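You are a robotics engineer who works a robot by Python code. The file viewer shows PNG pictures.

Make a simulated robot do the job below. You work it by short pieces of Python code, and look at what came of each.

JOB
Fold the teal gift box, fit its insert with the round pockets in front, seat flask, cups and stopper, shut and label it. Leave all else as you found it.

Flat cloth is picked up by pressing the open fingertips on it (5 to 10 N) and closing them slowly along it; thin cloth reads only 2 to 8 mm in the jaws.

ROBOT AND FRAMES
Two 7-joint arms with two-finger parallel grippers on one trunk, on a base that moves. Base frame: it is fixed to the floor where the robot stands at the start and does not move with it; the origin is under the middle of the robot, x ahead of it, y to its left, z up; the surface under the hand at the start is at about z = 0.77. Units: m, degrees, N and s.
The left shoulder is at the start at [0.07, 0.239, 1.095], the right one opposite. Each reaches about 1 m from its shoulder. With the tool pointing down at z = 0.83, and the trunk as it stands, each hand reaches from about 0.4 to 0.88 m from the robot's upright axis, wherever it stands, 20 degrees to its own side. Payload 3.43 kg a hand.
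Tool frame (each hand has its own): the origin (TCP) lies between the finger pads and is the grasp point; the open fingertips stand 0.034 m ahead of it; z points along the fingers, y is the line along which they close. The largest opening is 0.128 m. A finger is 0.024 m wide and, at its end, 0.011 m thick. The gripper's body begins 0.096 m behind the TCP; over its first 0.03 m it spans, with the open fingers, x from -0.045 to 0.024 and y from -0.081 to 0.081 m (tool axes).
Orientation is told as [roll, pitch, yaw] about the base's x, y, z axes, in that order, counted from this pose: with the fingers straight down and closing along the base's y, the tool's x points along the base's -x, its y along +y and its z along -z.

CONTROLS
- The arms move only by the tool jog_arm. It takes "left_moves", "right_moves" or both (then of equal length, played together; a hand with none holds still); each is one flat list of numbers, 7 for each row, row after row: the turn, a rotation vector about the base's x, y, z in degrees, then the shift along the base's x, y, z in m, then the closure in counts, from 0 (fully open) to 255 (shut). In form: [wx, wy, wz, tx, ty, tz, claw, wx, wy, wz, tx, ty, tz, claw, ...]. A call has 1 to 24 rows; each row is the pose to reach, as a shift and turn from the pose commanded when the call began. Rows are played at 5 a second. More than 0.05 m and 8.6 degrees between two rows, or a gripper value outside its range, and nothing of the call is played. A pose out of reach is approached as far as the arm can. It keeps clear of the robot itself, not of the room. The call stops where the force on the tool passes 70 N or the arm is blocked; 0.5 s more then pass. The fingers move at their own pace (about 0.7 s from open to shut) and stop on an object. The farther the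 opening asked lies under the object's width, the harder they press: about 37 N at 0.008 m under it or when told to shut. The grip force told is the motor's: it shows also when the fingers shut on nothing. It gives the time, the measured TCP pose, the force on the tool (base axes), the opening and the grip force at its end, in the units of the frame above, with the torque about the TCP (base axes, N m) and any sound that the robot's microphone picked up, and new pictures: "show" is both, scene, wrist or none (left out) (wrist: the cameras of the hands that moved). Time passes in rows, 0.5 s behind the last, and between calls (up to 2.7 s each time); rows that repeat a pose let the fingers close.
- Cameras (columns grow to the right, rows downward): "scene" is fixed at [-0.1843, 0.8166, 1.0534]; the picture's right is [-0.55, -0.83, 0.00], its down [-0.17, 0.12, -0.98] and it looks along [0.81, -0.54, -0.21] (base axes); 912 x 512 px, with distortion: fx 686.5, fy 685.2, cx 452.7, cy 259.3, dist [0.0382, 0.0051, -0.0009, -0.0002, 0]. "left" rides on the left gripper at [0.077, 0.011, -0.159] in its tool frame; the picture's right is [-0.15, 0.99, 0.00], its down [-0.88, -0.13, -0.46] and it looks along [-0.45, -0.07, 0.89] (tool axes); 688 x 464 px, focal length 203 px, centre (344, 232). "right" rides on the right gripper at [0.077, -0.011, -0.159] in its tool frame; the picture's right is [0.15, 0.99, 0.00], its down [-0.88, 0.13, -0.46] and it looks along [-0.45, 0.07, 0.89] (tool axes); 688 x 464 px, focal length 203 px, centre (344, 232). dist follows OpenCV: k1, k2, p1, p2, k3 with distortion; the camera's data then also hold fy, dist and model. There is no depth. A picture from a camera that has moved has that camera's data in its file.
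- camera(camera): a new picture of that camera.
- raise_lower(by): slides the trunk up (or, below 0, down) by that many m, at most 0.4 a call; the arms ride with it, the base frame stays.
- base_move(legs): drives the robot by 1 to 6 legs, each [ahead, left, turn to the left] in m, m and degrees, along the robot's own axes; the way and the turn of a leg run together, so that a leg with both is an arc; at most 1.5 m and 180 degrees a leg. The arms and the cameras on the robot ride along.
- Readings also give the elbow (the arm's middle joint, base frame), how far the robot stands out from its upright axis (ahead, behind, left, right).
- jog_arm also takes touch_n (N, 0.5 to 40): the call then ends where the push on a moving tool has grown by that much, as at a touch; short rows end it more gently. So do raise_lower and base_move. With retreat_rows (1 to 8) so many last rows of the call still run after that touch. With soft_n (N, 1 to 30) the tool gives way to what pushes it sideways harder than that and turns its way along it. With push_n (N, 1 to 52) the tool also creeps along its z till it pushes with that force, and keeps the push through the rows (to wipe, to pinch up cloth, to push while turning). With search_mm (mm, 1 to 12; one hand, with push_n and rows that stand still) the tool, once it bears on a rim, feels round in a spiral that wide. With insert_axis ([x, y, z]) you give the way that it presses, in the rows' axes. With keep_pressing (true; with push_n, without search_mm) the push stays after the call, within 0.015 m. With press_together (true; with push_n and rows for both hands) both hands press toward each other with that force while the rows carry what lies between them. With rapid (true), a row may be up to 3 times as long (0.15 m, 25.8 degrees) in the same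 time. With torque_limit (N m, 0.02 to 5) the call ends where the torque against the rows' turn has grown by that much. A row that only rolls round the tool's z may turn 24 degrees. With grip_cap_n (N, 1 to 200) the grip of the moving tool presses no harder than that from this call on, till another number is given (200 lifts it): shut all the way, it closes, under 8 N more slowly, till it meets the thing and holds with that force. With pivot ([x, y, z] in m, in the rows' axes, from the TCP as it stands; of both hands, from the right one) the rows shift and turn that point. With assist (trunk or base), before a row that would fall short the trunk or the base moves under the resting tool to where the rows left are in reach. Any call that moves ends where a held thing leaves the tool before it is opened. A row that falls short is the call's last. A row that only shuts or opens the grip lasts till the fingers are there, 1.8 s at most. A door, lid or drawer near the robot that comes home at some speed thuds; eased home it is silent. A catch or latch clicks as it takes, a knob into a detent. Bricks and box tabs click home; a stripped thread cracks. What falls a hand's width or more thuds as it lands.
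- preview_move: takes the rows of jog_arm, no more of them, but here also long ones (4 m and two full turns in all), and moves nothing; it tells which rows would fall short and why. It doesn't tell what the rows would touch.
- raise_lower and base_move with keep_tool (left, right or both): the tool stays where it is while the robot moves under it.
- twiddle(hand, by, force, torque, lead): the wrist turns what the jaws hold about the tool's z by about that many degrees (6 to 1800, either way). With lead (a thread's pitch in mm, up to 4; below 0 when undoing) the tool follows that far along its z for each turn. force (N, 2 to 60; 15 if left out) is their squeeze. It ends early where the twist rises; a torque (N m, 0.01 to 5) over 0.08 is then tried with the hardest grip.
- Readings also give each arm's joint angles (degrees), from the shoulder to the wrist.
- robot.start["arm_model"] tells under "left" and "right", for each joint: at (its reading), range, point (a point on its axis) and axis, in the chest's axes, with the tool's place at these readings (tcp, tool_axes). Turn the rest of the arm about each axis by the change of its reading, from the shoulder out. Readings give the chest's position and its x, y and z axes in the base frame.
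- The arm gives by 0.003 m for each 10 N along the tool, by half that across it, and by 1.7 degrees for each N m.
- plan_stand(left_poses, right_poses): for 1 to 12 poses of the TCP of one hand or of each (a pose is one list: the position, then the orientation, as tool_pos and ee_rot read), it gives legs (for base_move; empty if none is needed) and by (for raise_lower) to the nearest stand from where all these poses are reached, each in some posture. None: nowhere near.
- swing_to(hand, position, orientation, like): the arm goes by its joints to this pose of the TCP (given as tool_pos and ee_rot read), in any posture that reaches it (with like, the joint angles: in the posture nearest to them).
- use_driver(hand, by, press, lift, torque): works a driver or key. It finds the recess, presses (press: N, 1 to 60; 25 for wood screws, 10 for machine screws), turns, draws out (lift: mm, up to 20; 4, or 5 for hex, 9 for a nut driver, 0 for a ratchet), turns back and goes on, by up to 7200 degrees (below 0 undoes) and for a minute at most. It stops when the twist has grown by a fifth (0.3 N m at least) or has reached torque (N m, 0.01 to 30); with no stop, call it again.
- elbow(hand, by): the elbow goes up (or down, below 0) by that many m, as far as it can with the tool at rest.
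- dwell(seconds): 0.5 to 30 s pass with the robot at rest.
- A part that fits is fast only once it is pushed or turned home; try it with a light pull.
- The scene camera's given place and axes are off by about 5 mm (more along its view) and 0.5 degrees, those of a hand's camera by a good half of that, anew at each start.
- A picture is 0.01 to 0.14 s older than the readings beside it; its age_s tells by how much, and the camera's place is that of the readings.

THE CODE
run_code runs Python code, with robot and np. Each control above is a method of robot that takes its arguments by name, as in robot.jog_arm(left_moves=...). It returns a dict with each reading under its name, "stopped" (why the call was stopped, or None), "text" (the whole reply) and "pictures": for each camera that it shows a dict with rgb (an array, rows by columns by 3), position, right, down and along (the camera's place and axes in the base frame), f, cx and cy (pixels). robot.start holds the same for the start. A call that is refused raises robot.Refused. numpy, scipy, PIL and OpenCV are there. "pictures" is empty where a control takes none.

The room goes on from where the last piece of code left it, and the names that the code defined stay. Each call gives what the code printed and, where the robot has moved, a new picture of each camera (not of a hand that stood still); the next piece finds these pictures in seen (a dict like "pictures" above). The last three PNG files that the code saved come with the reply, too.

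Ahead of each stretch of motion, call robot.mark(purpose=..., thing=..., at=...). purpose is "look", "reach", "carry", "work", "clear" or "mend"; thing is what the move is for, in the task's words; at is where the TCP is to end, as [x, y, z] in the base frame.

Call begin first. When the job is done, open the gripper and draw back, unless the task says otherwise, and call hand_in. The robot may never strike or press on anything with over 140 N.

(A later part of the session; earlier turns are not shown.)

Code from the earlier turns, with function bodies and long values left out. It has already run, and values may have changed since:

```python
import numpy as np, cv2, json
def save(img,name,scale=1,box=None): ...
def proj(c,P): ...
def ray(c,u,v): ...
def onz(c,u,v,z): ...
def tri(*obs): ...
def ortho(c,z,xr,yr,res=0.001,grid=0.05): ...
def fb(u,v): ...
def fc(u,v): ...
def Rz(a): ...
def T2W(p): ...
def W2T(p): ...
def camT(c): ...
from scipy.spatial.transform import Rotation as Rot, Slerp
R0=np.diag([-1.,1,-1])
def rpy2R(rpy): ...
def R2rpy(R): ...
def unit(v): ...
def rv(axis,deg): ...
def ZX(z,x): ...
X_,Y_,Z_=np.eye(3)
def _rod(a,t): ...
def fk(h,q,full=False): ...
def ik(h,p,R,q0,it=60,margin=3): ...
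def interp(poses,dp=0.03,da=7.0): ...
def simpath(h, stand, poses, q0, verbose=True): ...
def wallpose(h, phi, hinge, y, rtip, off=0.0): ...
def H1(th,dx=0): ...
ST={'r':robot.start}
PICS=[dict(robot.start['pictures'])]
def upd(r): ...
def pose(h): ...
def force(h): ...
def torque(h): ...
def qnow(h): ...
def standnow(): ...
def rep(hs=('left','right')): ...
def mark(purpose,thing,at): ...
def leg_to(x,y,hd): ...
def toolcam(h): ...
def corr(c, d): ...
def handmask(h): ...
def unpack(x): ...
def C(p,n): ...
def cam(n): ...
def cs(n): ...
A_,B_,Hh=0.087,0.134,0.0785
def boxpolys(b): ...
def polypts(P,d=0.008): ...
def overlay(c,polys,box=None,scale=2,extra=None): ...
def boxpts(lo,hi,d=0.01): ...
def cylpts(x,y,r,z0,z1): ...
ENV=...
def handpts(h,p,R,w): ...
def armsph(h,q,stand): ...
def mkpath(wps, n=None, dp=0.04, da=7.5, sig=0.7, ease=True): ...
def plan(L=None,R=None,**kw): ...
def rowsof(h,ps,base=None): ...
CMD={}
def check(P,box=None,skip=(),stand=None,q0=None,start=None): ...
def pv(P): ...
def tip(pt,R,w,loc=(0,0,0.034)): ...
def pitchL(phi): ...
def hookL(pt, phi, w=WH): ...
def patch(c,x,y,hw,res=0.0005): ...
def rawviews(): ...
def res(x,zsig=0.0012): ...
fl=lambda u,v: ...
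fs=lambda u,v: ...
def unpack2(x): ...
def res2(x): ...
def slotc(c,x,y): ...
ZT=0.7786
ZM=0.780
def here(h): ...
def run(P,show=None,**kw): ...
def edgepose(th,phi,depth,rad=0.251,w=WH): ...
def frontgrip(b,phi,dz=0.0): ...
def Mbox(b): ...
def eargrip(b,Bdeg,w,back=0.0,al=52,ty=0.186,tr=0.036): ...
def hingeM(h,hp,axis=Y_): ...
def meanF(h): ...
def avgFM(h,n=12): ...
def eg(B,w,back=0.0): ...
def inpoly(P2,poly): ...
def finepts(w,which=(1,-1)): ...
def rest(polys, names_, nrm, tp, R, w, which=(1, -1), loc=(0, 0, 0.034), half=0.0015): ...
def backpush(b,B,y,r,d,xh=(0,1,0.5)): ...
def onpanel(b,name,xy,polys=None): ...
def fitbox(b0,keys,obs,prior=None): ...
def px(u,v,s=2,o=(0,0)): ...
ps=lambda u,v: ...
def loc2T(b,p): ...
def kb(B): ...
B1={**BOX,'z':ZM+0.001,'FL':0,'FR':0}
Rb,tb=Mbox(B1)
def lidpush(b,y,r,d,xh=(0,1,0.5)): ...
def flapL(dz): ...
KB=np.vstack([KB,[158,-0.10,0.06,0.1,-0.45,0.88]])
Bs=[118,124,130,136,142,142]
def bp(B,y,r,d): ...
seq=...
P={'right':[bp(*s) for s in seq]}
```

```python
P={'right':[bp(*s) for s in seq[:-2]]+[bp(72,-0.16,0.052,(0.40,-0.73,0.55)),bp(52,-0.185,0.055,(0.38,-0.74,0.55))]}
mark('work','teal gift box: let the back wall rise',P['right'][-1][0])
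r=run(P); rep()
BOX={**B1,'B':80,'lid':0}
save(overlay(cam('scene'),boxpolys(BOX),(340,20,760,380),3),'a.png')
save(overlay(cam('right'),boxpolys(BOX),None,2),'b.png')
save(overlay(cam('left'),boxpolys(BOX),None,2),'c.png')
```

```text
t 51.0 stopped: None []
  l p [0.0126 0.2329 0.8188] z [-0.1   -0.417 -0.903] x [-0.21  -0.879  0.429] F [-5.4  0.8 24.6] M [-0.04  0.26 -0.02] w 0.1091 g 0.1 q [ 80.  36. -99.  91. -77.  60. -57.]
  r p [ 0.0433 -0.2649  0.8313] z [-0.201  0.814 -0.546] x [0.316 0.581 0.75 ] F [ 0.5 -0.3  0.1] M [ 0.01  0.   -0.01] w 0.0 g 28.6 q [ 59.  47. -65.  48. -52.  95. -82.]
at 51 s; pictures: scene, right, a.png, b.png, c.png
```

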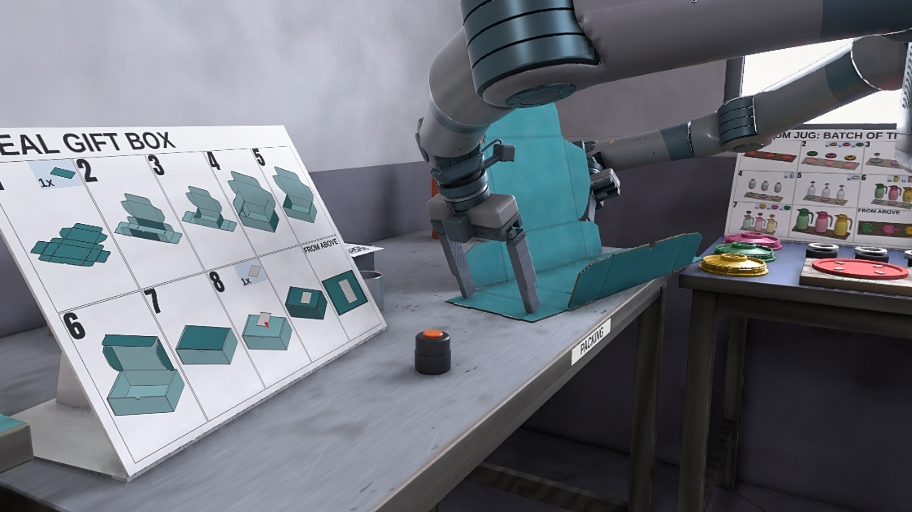

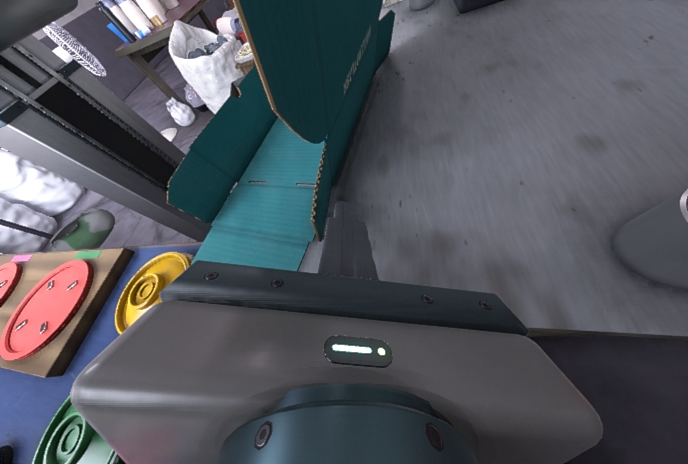

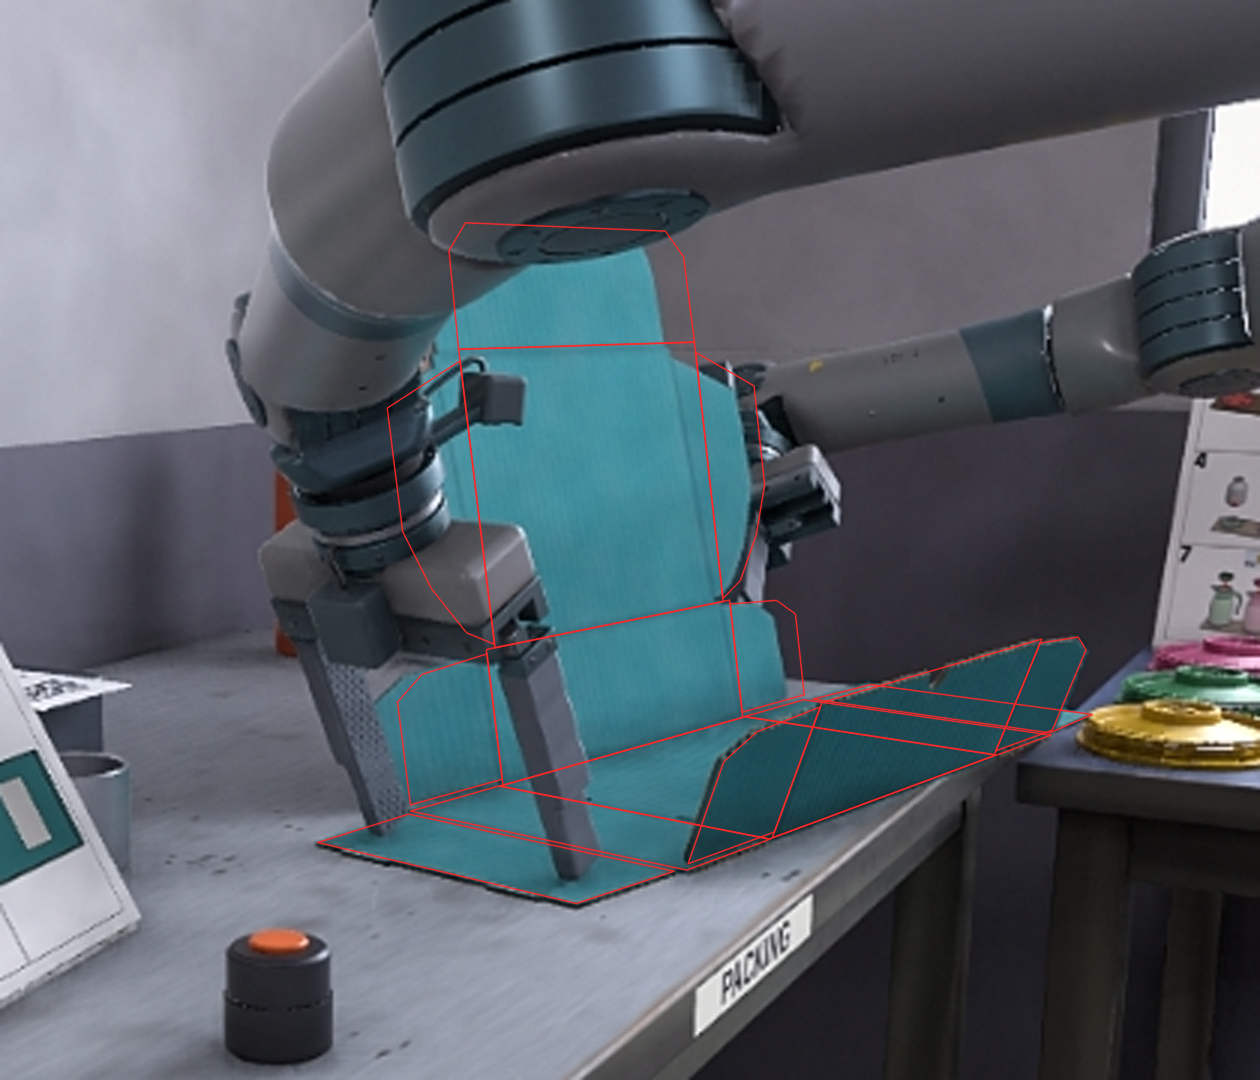

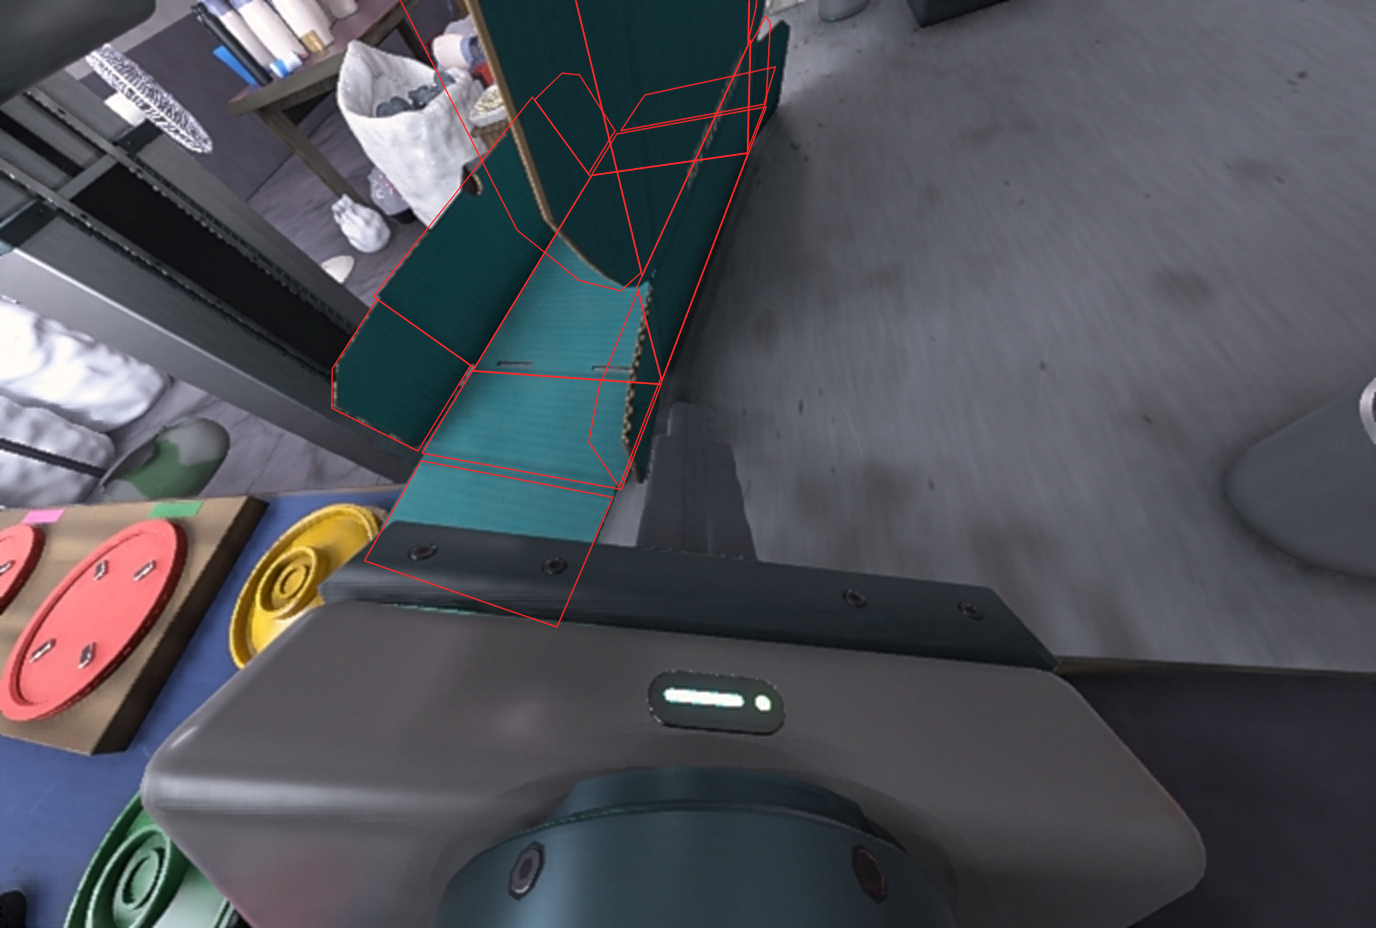

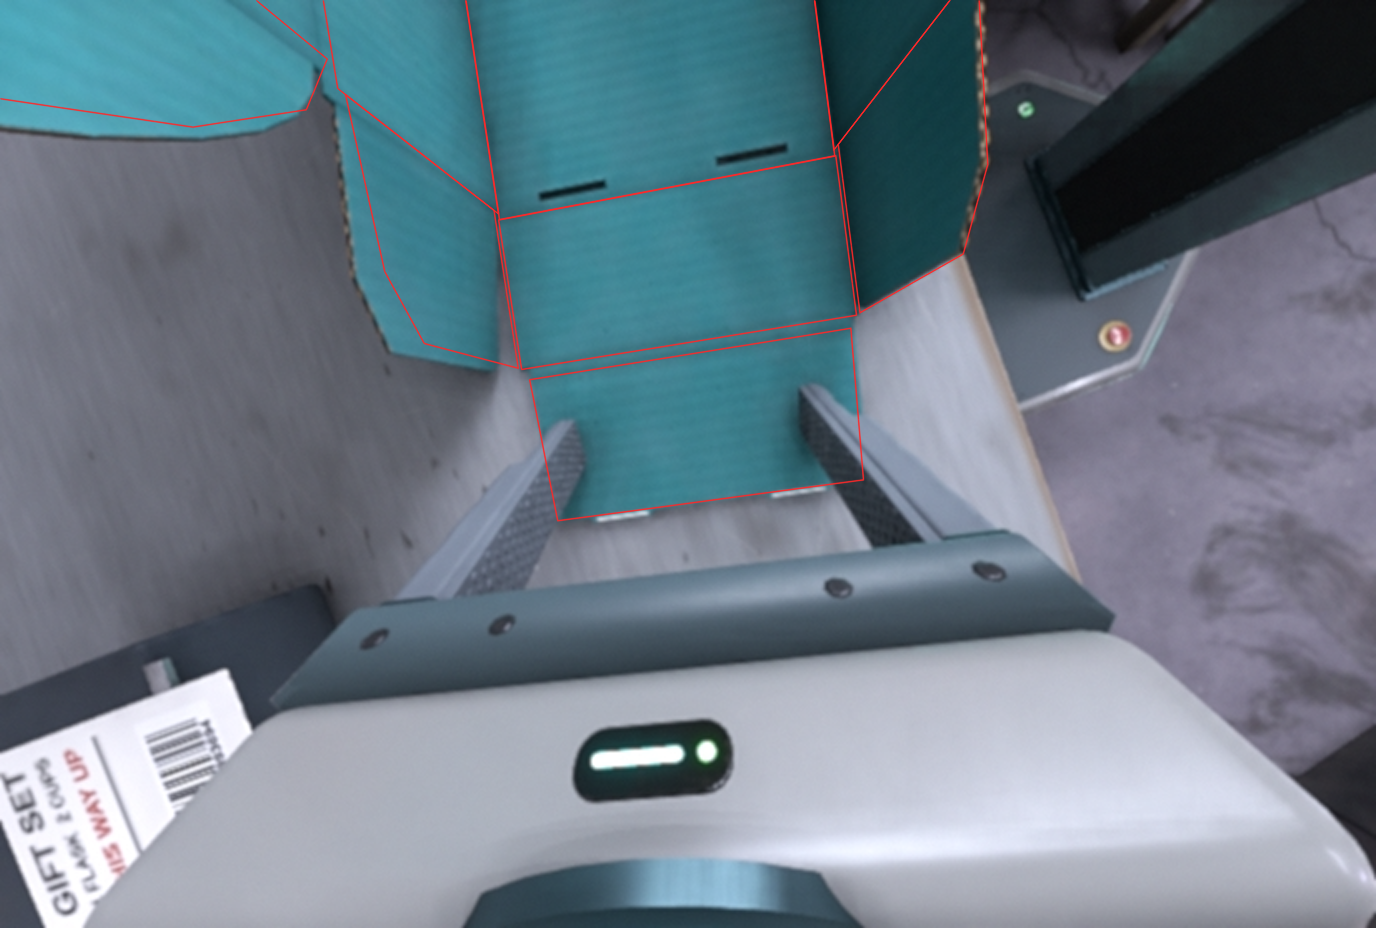

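```python
cL,cR,cS=cam('left'),cam('right'),cam('scene'); ps=lambda u,v:px(u,v,3,(340,20))
obs=[(cL,'base',(0.046,0.1275),px(572,190)),(cL,'base',(-0.046,0.1275),px(752,154)),(cL,'BL',(0.0905,0.213),px(492,369)),(cL,'BL',(0.147,0.213),px(389,352)),(cL,'B',(0.1655,0.131),px(327,97)),(cL,'FL',(-0.0905,0.213),px(861,312)),(cL,'FL',(-0.147,0.213),px(963,253)),(cL,'IL',(-0.0805,0.2955),px(863,480)),
(cR,'BR',(0.0905,-0.213),px(641,481)),(cR,'BR',(0.147,-0.213),px(626,443)),(cR,'B',(0.1655,-0.131),px(651,286)),(cR,'DR',(0.238,-0.191),px(549,222)),(cR,'FR',(-0.147,-0.213),px(335,406)),(cR,'base',(-0.046,-0.1275),px(514,364)),
(cS,'lid',(0.3355,-0.123),ps(668,347)),(cS,'DR',(0.305,-0.191),ps(736,393)),(cS,'BR',(0.0905,-0.213),ps(786,694)),(cS,'IL',(0.0805,0.2955),ps(316,844)),(cS,'FR',(-0.147,-0.213),ps(1086,651))]
BOX=fitbox({**BOX,'z':ZM+0.001},['x','y','yaw','F','B','lid','FL','FR','BL','BR','DR'],obs)
def panel_n(b,name,Pl=None):
    Pl=Pl or boxpolys(b); o=onpanel(b,name,(0,0),Pl); ex=onpanel(b,name,(1,0),Pl)-o; ey=onpanel(b,name,(0,1),Pl)-o
    return -unit(np.cross(ex,ey))   # outer side (the one that lay on the table)
def earpush(b,name,psi,d,xh,rad=0.058,hgt=0.04,off=0.0):
    bb={**b,name:psi}; Pl=boxpolys(bb); s=1 if name[0]=='B' else -1; t=1 if name[1]=='L' else -1; Rb,_=Mbox(b); n=panel_n(bb,name,Pl)
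    p,R,w=rest(Pl,[name],n,onpanel(bb,name,(s*(A_+hgt),t*(0.131+rad)),Pl),ZX(-Rb@np.array(d,float),Rb@np.array(xh,float)),0.0)
    return (p+n*off,R,w),bb
def lerp(x,xs,vs): return np.array([np.interp(x,xs,[v[i] for v in vs]) for i in range(len(vs[0]))])
def locpose(b,tp,d,xh,w=0.0): Rb,_=Mbox(b); return tip(loc2T(b,tp),ZX(-Rb@np.array(d,float),Rb@np.array(xh,float)),w)
xh=(0,1,0.5); seq=[]
for psi in np.arange(-5,141,14.5):
    seq.append(earpush(BOX,'BR',psi,lerp(psi,[-5,70,140],[(0.34,-0.73,0.58),(0.0,-0.62,0.78),(-0.22,-0.5,0.84)]),xh))
seq.append(seq[-1])
b2={**BOX,'BR':72}
e0=earpush(b2,'FR',0,(-0.3,-0.58,0.76),xh,off=0.012)[0]
mid=mkpath([seq[-1][0],locpose(BOX,(0.0,-0.135,0.05),(-0.24,-0.52,0.82),xh),locpose(BOX,(-0.06,-0.235,0.055),(-0.27,-0.55,0.79),xh),locpose(BOX,(-0.135,-0.245,0.05),(-0.3,-0.58,0.76),xh),e0],sig=0.4,ease=False)
seq+=[(m,{**b2,'BR':[120,90][i] if i<2 else 72}) for i,m in enumerate(mid)]
for psi in np.arange(0,141,14):
    seq.append(earpush(b2,'FR',psi,lerp(psi,[0,70,140],[(-0.3,-0.58,0.76),(-0.12,-0.55,0.83),(0.05,-0.45,0.89)]),xh))
seq.append(seq[-1])
P={'right':[s[0] for s in seq]}; check(P,[s[1] for s in seq]); pv(P)
i0=12
check({'right':P['right'][i0+2:i0+len(mid)]},[s[1] for s in seq[i0+2:i0+len(mid)]])
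Rb,tb=Mbox(BOX); print(np.array([(p+R[:,2]*0.034-tb)@Rb for p,R,w in P['right']]).round(3).T)
```

```text
{'x': -0.0511, 'y': -0.0279, 'yaw': -12.7552, 'F': 72.769, 'B': 76.3844, 'lid': -0.3977, 'FL': -0.333, 'FR': -2.2816, 'BL': -11.2059, 'BR': -7.8643, 'DR': 2.1298} res [2.1 2.4 2.2 0.6 0.4 0.1 0.1 1.  3.9 1.2 0.4 3.2 1.2 1.2 0.1 1.5 0.7 0.4 0.3]
rows 32 ik {'right': array([0.004, 0.875])} q {'right': array([ 61.,  66., -75., 126., -95.,  63., -21.])}
  near: r-fing-b_FR 0.002@29, r-fing-b_BR 0.002@8, l-fing-b_IL 0.002@0, l-fing-table 0.004@0, r-body-b_DR 0.020@7, r-fing-table 0.025@0, r-fing-blue 0.030@18, r-fing-b_OR 0.031@1, l-fing-b_OL 0.032@0
every row is in reach
rows 6 ik {'right': array([0.004, 0.874])} q {'right': array([  41.,   92.,  -84.,  141., -138.,   24.,   -5.])}
  near: l-fing-b_IL 0.002@0, l-fing-table 0.004@0, r-fing-b_FR 0.012@5, r-fing-blue 0.030@4, l-fing-b_OL 0.032@0
[[ 0.114  0.101  0.087  0.074  0.061  0.05   0.042  0.039  0.039  0.043  0.05   0.05   0.019 -0.007 -0.028 -0.049 -0.077 -0.115 -0.13  -0.124 -0.112 -0.1
  -0.087 -0.074 -0.062 -0.052 -0.045 -0.042 -0.042 -0.046 -0.052 -0.052]
 [-0.188 -0.191 -0.19  -0.186 -0.179 -0.167 -0.152 -0.136 -0.123 -0.109 -0.095 -0.095 -0.12  -0.148 -0.182 -0.215 -0.236 -0.242 -0.225 -0.189 -0.189 -0.191
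  -0.19  -0.185 -0.177 -0.165 -0.149 -0.136 -0.123 -0.109 -0.096 -0.096]
 [ 0.036  0.039  0.042  0.045  0.049  0.051  0.053  0.054  0.054  0.053  0.051  0.051  0.05   0.051  0.052  0.054  0.054  0.051  0.044  0.032  0.035  0.039
   0.043  0.047  0.051  0.054  0.056  0.057  0.057  0.056  0.054  0.054]]
at 51 s; pictures: scene
```

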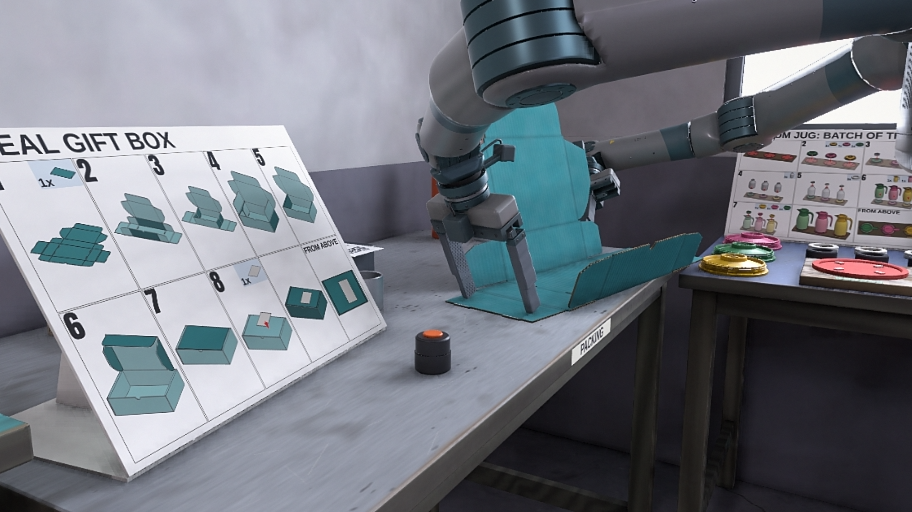

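```python
e0=earpush(b2,'FR',0,(-0.15,-0.58,0.79),xh,off=0.012)[0]
mid=mkpath([seq[11][0],locpose(BOX,(0.0,-0.14,0.05),(-0.2,-0.52,0.82),xh),locpose(BOX,(-0.06,-0.24,0.055),(-0.17,-0.55,0.80),xh),locpose(BOX,(-0.14,-0.25,0.05),(-0.15,-0.58,0.79),xh),e0],sig=0.4,ease=False)
check({'right':mid[3:]},b2)
P={'right':[s[0] for s in seq[:12]]+mid}
mark('work','teal gift box: fold the back-right ear in',seq[11][0][0])
r=run(P); rep()
save(overlay(cam('scene'),boxpolys(b2),(440,160,760,340),4.5),'a.png')
save(overlay(cam('right'),boxpolys(b2),None,2),'b.png')
```

```text
rows 6 ik {'right': array([0.   , 0.001])} q {'right': array([  39.,   90.,  -75.,  138., -110.,   30.,  -26.])}
  near: r-fing-b_FR 0.011@5, r-fing-blue 0.030@4
t 55.7 stopped: None []
  l p [0.0126 0.2329 0.8188] z [-0.1   -0.417 -0.903] x [-0.21  -0.879  0.429] F [-4.4  1.7 25.4] M [-0.02  0.26 -0.04] w 0.1091 g 0.1 q [ 79.  36. -99.  90. -77.  60. -57.]
  r p [-0.2275 -0.2035  0.8377] z [ 0.282  0.544 -0.79 ] x [0.15  0.789 0.596] F [ 0.  -0.1 -0.9] M [ 0.03 -0.01 -0.01] w 0.0 g 28.9 q [  45.   90.  -82.  138. -110.   29.  -27.]
at 56 s; pictures: scene, right, a.png, b.png
```

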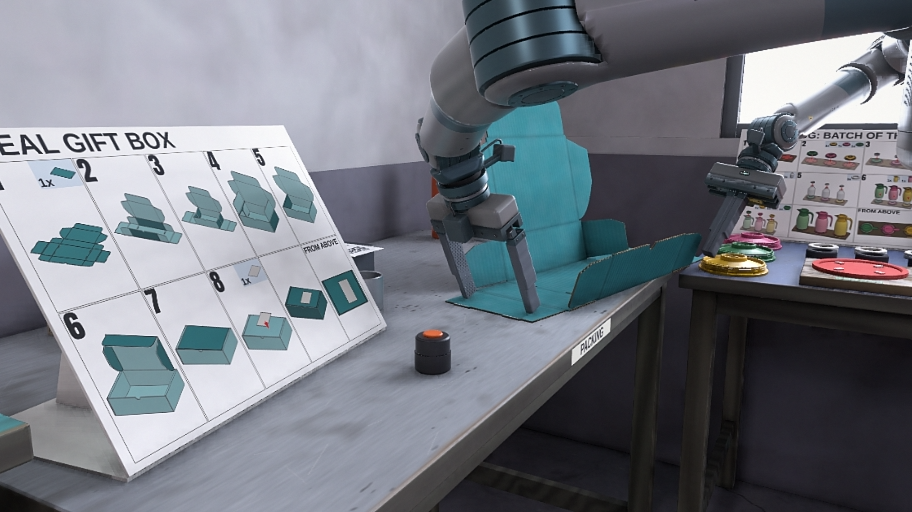

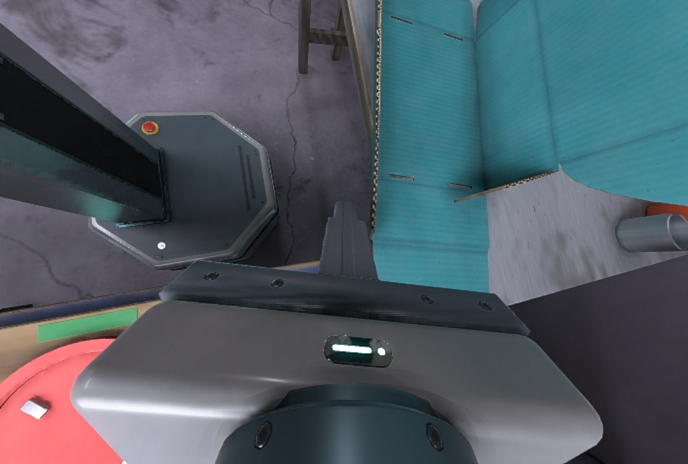

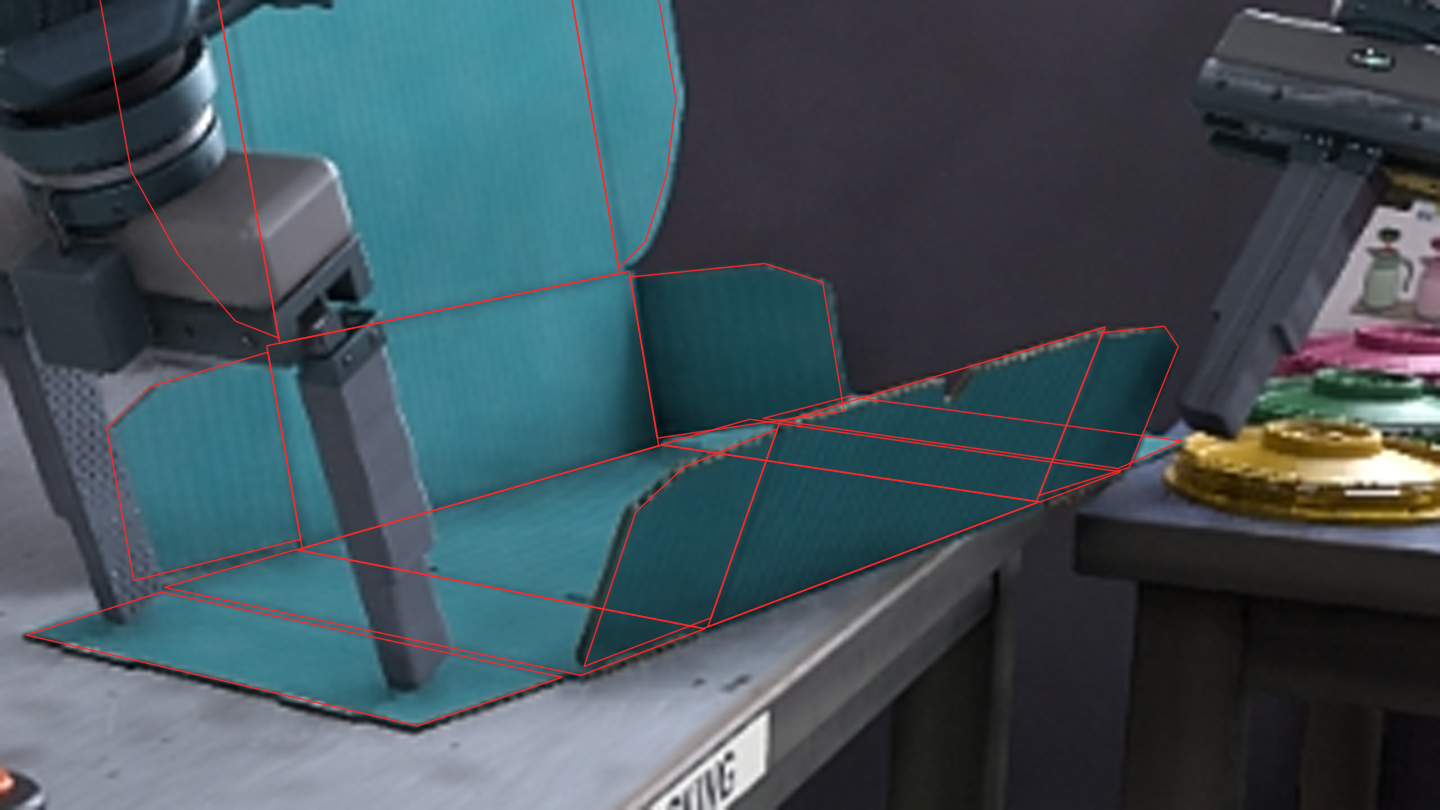

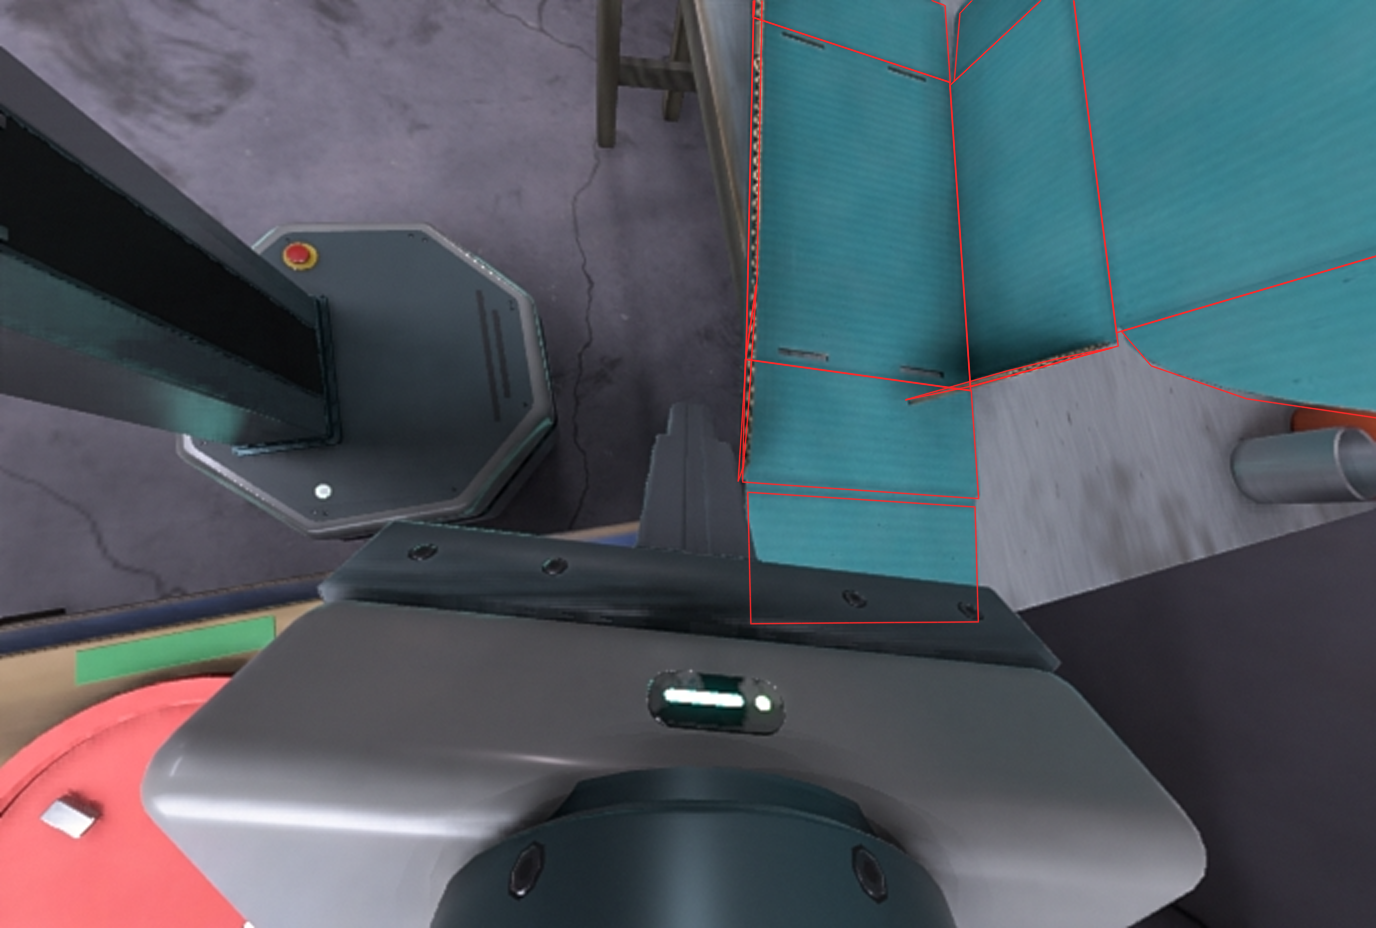

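```python
seq=[earpush(b2,'FR',psi,lerp(psi,[0,70,140],[(-0.15,-0.58,0.79),(-0.08,-0.55,0.83),(0.05,-0.45,0.89)]),xh) for psi in np.arange(0,141,14)]
seq.append(seq[-1]); b3={**b2,'FR':72}
dd=(0,-0.52,0.85)
out=[earpush(b2,'FR',115,dd,xh)[0],earpush(b2,'FR',88,dd,xh,rad=0.055)[0],locpose(BOX,(-0.04,-0.19,0.065),dd,xh),locpose(BOX,(-0.035,-0.225,0.08),dd,xh)]
P={'right':[s[0] for s in seq]+out}; check(P,[s[1] for s in seq]+[{**b3,'FR':a} for a in (115,88,72,72)]); pv(P)
mark('work','teal gift box: fold the front-right ear in',seq[-1][0][0])
r=run(P); rep(['right'])
# next: slide
B2={**b3,'x':-0.075,'y':-0.063,'yaw':3.0}
def rollpose(b,t,u,z,tilt,w,x=0.0,loc=None):
    # t=+1 left side, -1 right; (u,z): place of a point of the inner finger's tip (u outward from the box middle); tilt: wrist outward
    Rb,tb=Mbox(b); R=Rb@rv(X_,-t*tilt)@R0; yin=-t   # inner finger sits on tool y = -t
    l=np.array([0,yin*(w/2+(0.011 if loc=='back' else 0)),0.034])
    return (Rb@np.array([x,t*u,z])+tb-R@l,R,w)
preR=rollpose(B2,-1,0.325,0.02,47,0.0,loc='back')
Rp=mkpath([here('right'),(here('right')[0]+[0.03,-0.07,0.0],Slerp([0,1],Rot.from_matrix([here('right')[1],preR[1]]))([0.5]).as_matrix()[0],0.0),preR])
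n=len(Rp); pL,RL_,wL=here('left'); Rb,tb=Mbox(BOX); lp=(pL-tb)@Rb; lR=Rb.T@RL_
us=np.clip((np.arange(n)+1-2)/(n-2),0,1); us=us*us*(3-2*us)
bs=[{**b3,**{k:b3[k]+(B2[k]-b3[k])*u for k in ('x','y','yaw')}} for u in us]
Lp=[(loc2T(b,lp)+[0,0,0.006],Mbox(b)[0]@lR,wL) for b in bs]
P={'left':Lp,'right':Rp}; check(P,bs); pv(P)
save(overlay(cam('scene'),boxpolys(b3),(440,160,760,340),4.5),'a.png')
```

```text
rows 16 ik {'right': array([0.   , 0.001])} q {'right': array([ 56.,  84., -71., 120., -77.,  56., -48.])}
  near: r-fing-b_FR 0.002@9, l-fing-b_IL 0.002@0, l-fing-table 0.004@0, l-fing-b_OL 0.032@0, r-fing-b_OR 0.032@0
every row is in reach
t 59.5 stopped: None []
  r p [-0.1393 -0.2548  0.8881] z [ 0.116  0.516 -0.849] x [0.183 0.829 0.528] F [-0.5 -0.6  0.4] M [ 0.06 -0.02 -0.01] w 0.0 g 29.0 q [ 53.  84. -68. 121. -77.  56. -48.]
rows 15 ik {'left': array([0., 0.]), 'right': array([ 0.039, 15.38 ])} q {'left': array([  80.,   41., -104.,  115.,  -98.,   50.,  -16.]), 'right': array([  16.,   48.,   10.,   75.,  -91.,  111., -169.])}
  near: l-fing-b_IL 0.008@0, l-fing-table 0.010@0, r-arm-card2 0.023@11, r-fing-b_IR 0.032@12, l-fing-b_OL 0.035@9
right hand would fall short: row 13, 14, 15 (row 13: joint 7 at its end (1 is at the shoulder); short by 0.005 m and 2.0 degrees; another posture of the arm reaches the last pose; with assist the robot looks for a place from which the rows are in reach)
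at 60 s; pictures: scene, right, a.png
```

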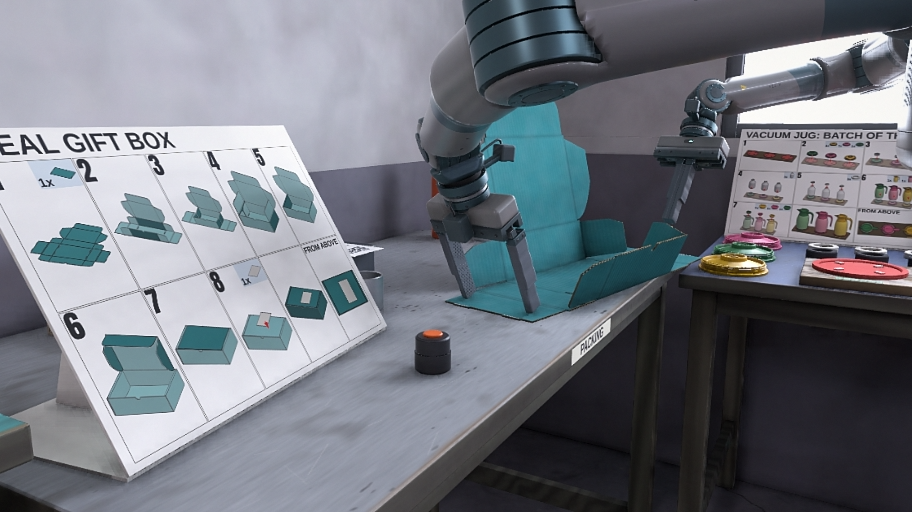

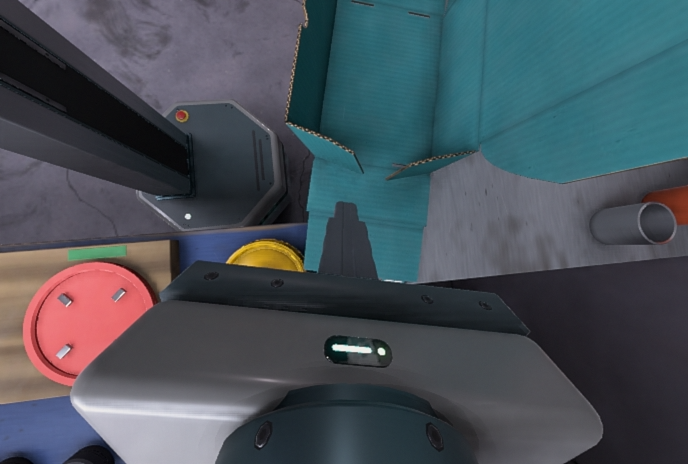

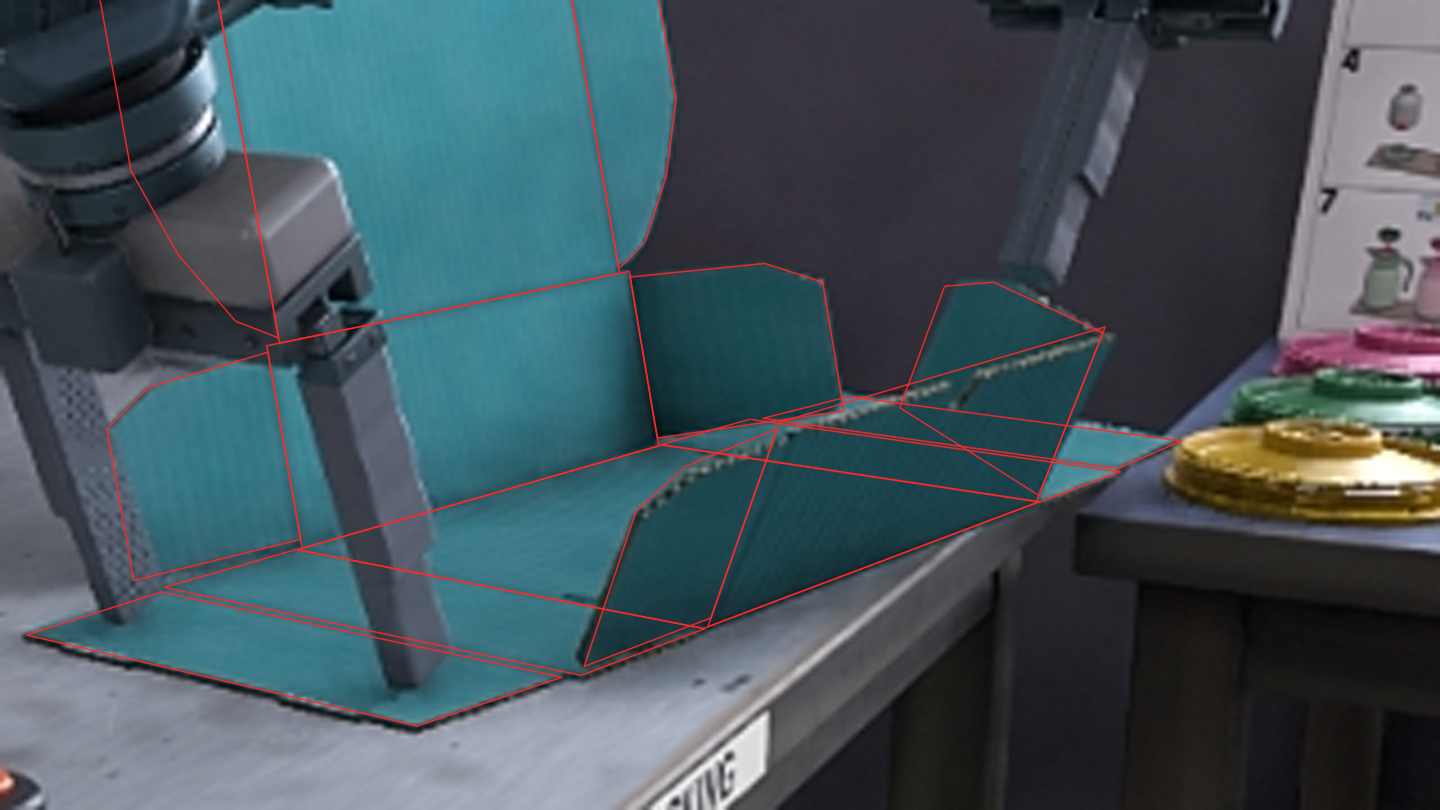

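```python
b3['F']=69.5; B2['F']=69.5; B2['FR']=70
def rollR(b,t,tilt,flip): return Mbox(b)[0]@rv(X_,-t*tilt)@(Rz(np.pi) if flip else np.eye(3))@R0
def rollpose(b,t,u,z,tilt,w,x=0.0,loc=None,flip=True):
    Rb,tb=Mbox(b); R=rollR(b,t,tilt,flip); yin=t if flip else -t
    l=np.array([0,yin*(w/2+(0.011 if loc=='back' else 0)),0.034])
    return (Rb@np.array([x,t*u,z])+tb-R@l,R,w)
def wallpush(b,t,Oa,Ia,r,tilt,w,flip=True,x=0.0,loc='back'):
    m='L' if t>0 else 'R'; bb={**b,'O'+m:Oa,'I'+m:Ia}; Pl=boxpolys(bb); R=rollR(b,t,tilt,flip); yin=t if flip else -t
    l=(0,yin*(w/2+(0.011 if loc=='back' else 0 if loc=='pad' else 0.0055)),0.034)
    return rest(Pl,['I'+m],panel_n(bb,'I'+m,Pl),onpanel(bb,'I'+m,(x,t*(0.219+r)),Pl),R,w,which=(yin,),loc=l),bb
preR=rollpose(B2,-1,0.322,0.018,45,0.0,loc='back')
Rp=mkpath([here('right'),(here('right')[0]+[0.04,-0.07,-0.01],Slerp([0,1],Rot.from_matrix([here('right')[1],preR[1]]))([0.6]).as_matrix()[0],0.0),preR])
n=len(Rp); us=np.clip((np.arange(n)+1-3)/(n-3),0,1); us=us*us*(3-2*us)
bs=[{**b3,**{k:b3[k]+(B2[k]-b3[k])*u for k in ('x','y','yaw')}} for u in us]
Lp=[(loc2T(b,lp)+[0,0,0.006],Mbox(b)[0]@lR,wL) for b in bs]
P={'left':Lp,'right':Rp}; q=check(P,bs); pv(P)
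def baseL(b,dz,y=0.06,w=0.09): return tip(loc2T(b,[0.0,y,0.0016+0.012*np.sin(np.radians(25))+dz]),Mbox(b)[0]@rv(X_,-25)@pitchL(90),w)
def rollseq(b,t,flip=True):
    s=[wallpush(b,t,Oa,0,np.interp(Oa,[0,20,45,90],[0.064,0.06,0.052,0.055]),np.interp(Oa,[0,30,90],[45,45,20]),0.0,flip) for Oa in (0,6,14,24,35,46,57,68,79,90)]
    s+=[wallpush(b,t,90,Ia,0.058,np.interp(Ia,[0,60],[20,0]),np.interp(Ia,[0,75],[0.0,0.085]),flip,loc='back' if Ia<80 else 'mid') for Ia in (15,30,45,60,75,90)]
    return s
s=rollseq(B2,-1)
P2={'right':[a for a,_ in s]}
check(P2,[b for _,b in s],q0=q,start={'left':baseL(B2,0),'right':preR},skip=('FR','BR')); pv({'right':Rp[3::4]+P2['right']})
Rb,tb=Mbox(B2); print(np.array([(p+R[:,2]*0.034-tb)@Rb for p,R,w in P2['right']]).round(3).T)
```

```text
rows 12 ik {'left': array([0., 0.]), 'right': array([0., 0.])} q {'left': array([  81.,   41., -104.,  115.,  -98.,   50.,  -16.]), 'right': array([ 54.,  69., -71.,  63., -49.,  82., -20.])}
  near: l-fing-b_IL 0.008@10, l-fing-table 0.010@0, r-arm-card2 0.011@11, r-fing-b_IR 0.028@9, l-fing-b_OL 0.035@0
every row is in reach
rows 16 ik {'right': array([0., 0.])} q {'right': array([ 76.,  56., -81., 117., -98.,  91.,  59.])}
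  near: l-fing-b_base 0.001@0, r-fing-b_IR 0.002@6, l-fing-table 0.003@0, r-fing-b_OR 0.029@15, l-body-b_DL 0.031@0, l-fing-b_B 0.031@0, l-fing-b_F 0.031@0, l-body-b_lid 0.034@0
every row is in reach
[[-0.    -0.     0.    -0.    -0.    -0.    -0.    -0.    -0.    -0.     0.     0.    -0.    -0.    -0.     0.   ]
 [-0.291 -0.29  -0.286 -0.276 -0.26  -0.241 -0.219 -0.197 -0.172 -0.146 -0.138 -0.132 -0.128 -0.127 -0.128 -0.12 ]
 [-0.02  -0.004  0.019  0.045  0.069  0.09   0.11   0.124  0.133  0.137  0.137  0.132  0.124  0.115  0.101  0.086]]
at 60 s; pictures: scene
```

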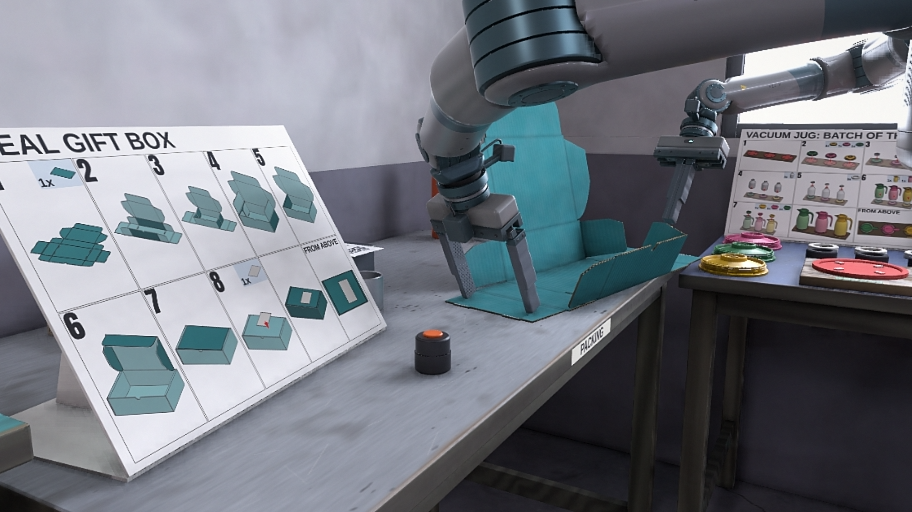

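```python
cS0=C(PICS[2]['scene'],'scene'); r0=C(PICS[0]['right'],'right'); l0=C(PICS[0]['left'],'left')
print('blue corner',tri((cS0,680.5,274),(r0,308,198),(l0,124,259)))
print('card2 bottom',tri((cS0,724.5,235),(r0,82,271)))
b=tri((cS0,724.5,235),(r0,82,271))[0]
d=ray(cS0,742,129); print('top at same x',cS0['position']+d*(b[0]-cS0['position'][0])/d[0])
print('table corner',onz(C(PICS[2]['right'],'right'),213,16,ZT),onz(C(PICS[2]['right'],'right'),229,200,ZT))
print('elbow now',W2T(ST['r']['right_elbow']))
```

```text
blue corner (array([-0.1641, -0.2342,  0.7575]), [array([-1.6, -0.6]), array([-1.,  0.]), array([-0.2, -1.3])])
card2 bottom (array([-0.1813, -0.7078,  0.7651]), [array([-1.2, -0. ]), array([-1.4, -1.1])])
top at same x [-0.1813 -0.903   1.025 ]
table corner [-0.1513 -0.33    0.7786] [ 0.1288 -0.3341  0.7786]
elbow now [-0.4455 -0.5569  1.157 ]
at 60 s; pictures: none, as the robot has not moved
```

```python
ENV['card2']=polypts(np.array([[-0.17,-0.70,0.76],[-0.7,-0.70,0.76],[-0.7,-0.82,1.04],[-0.17,-0.82,1.04]]),0.02)
mark('work','teal gift box: slide the right flap over the table end',P['left'][-1][0])
r=run(P); CMD.pop('left'); rep()
save(overlay(cam('scene'),boxpolys(B2),(440,160,760,360),4.5),'a.png')
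save(overlay(cam('right'),boxpolys(B2),None,2),'b.png')
save(overlay(cam('left'),boxpolys(B2),None,2),'c.png')
```

```text
off left [ 0.0032  0.0018 -0.0064]
t 62.9 stopped: None []
  l p [-0.0809  0.2071  0.8184] z [ 0.02  -0.425 -0.905] x [ 0.036 -0.904  0.426] F [ 4.4  2.9 14.1] M [ 0.04  0.27 -0.1 ] w 0.1084 g 0.0 q [  81.   42. -104.  115.  -99.   50.  -16.]
  r p [-0.0547 -0.4156  0.813 ] z [-0.033  0.708 -0.706] x [0.999 0.05  0.003] F [ 1.1  1.  -0.5] M [-0.01 -0.   -0.01] w 0.0 g 28.1 q [ 55.  70. -73.  65. -49.  81. -19.]
at 63 s; pictures: scene, right, left, a.png, b.png, c.png
```

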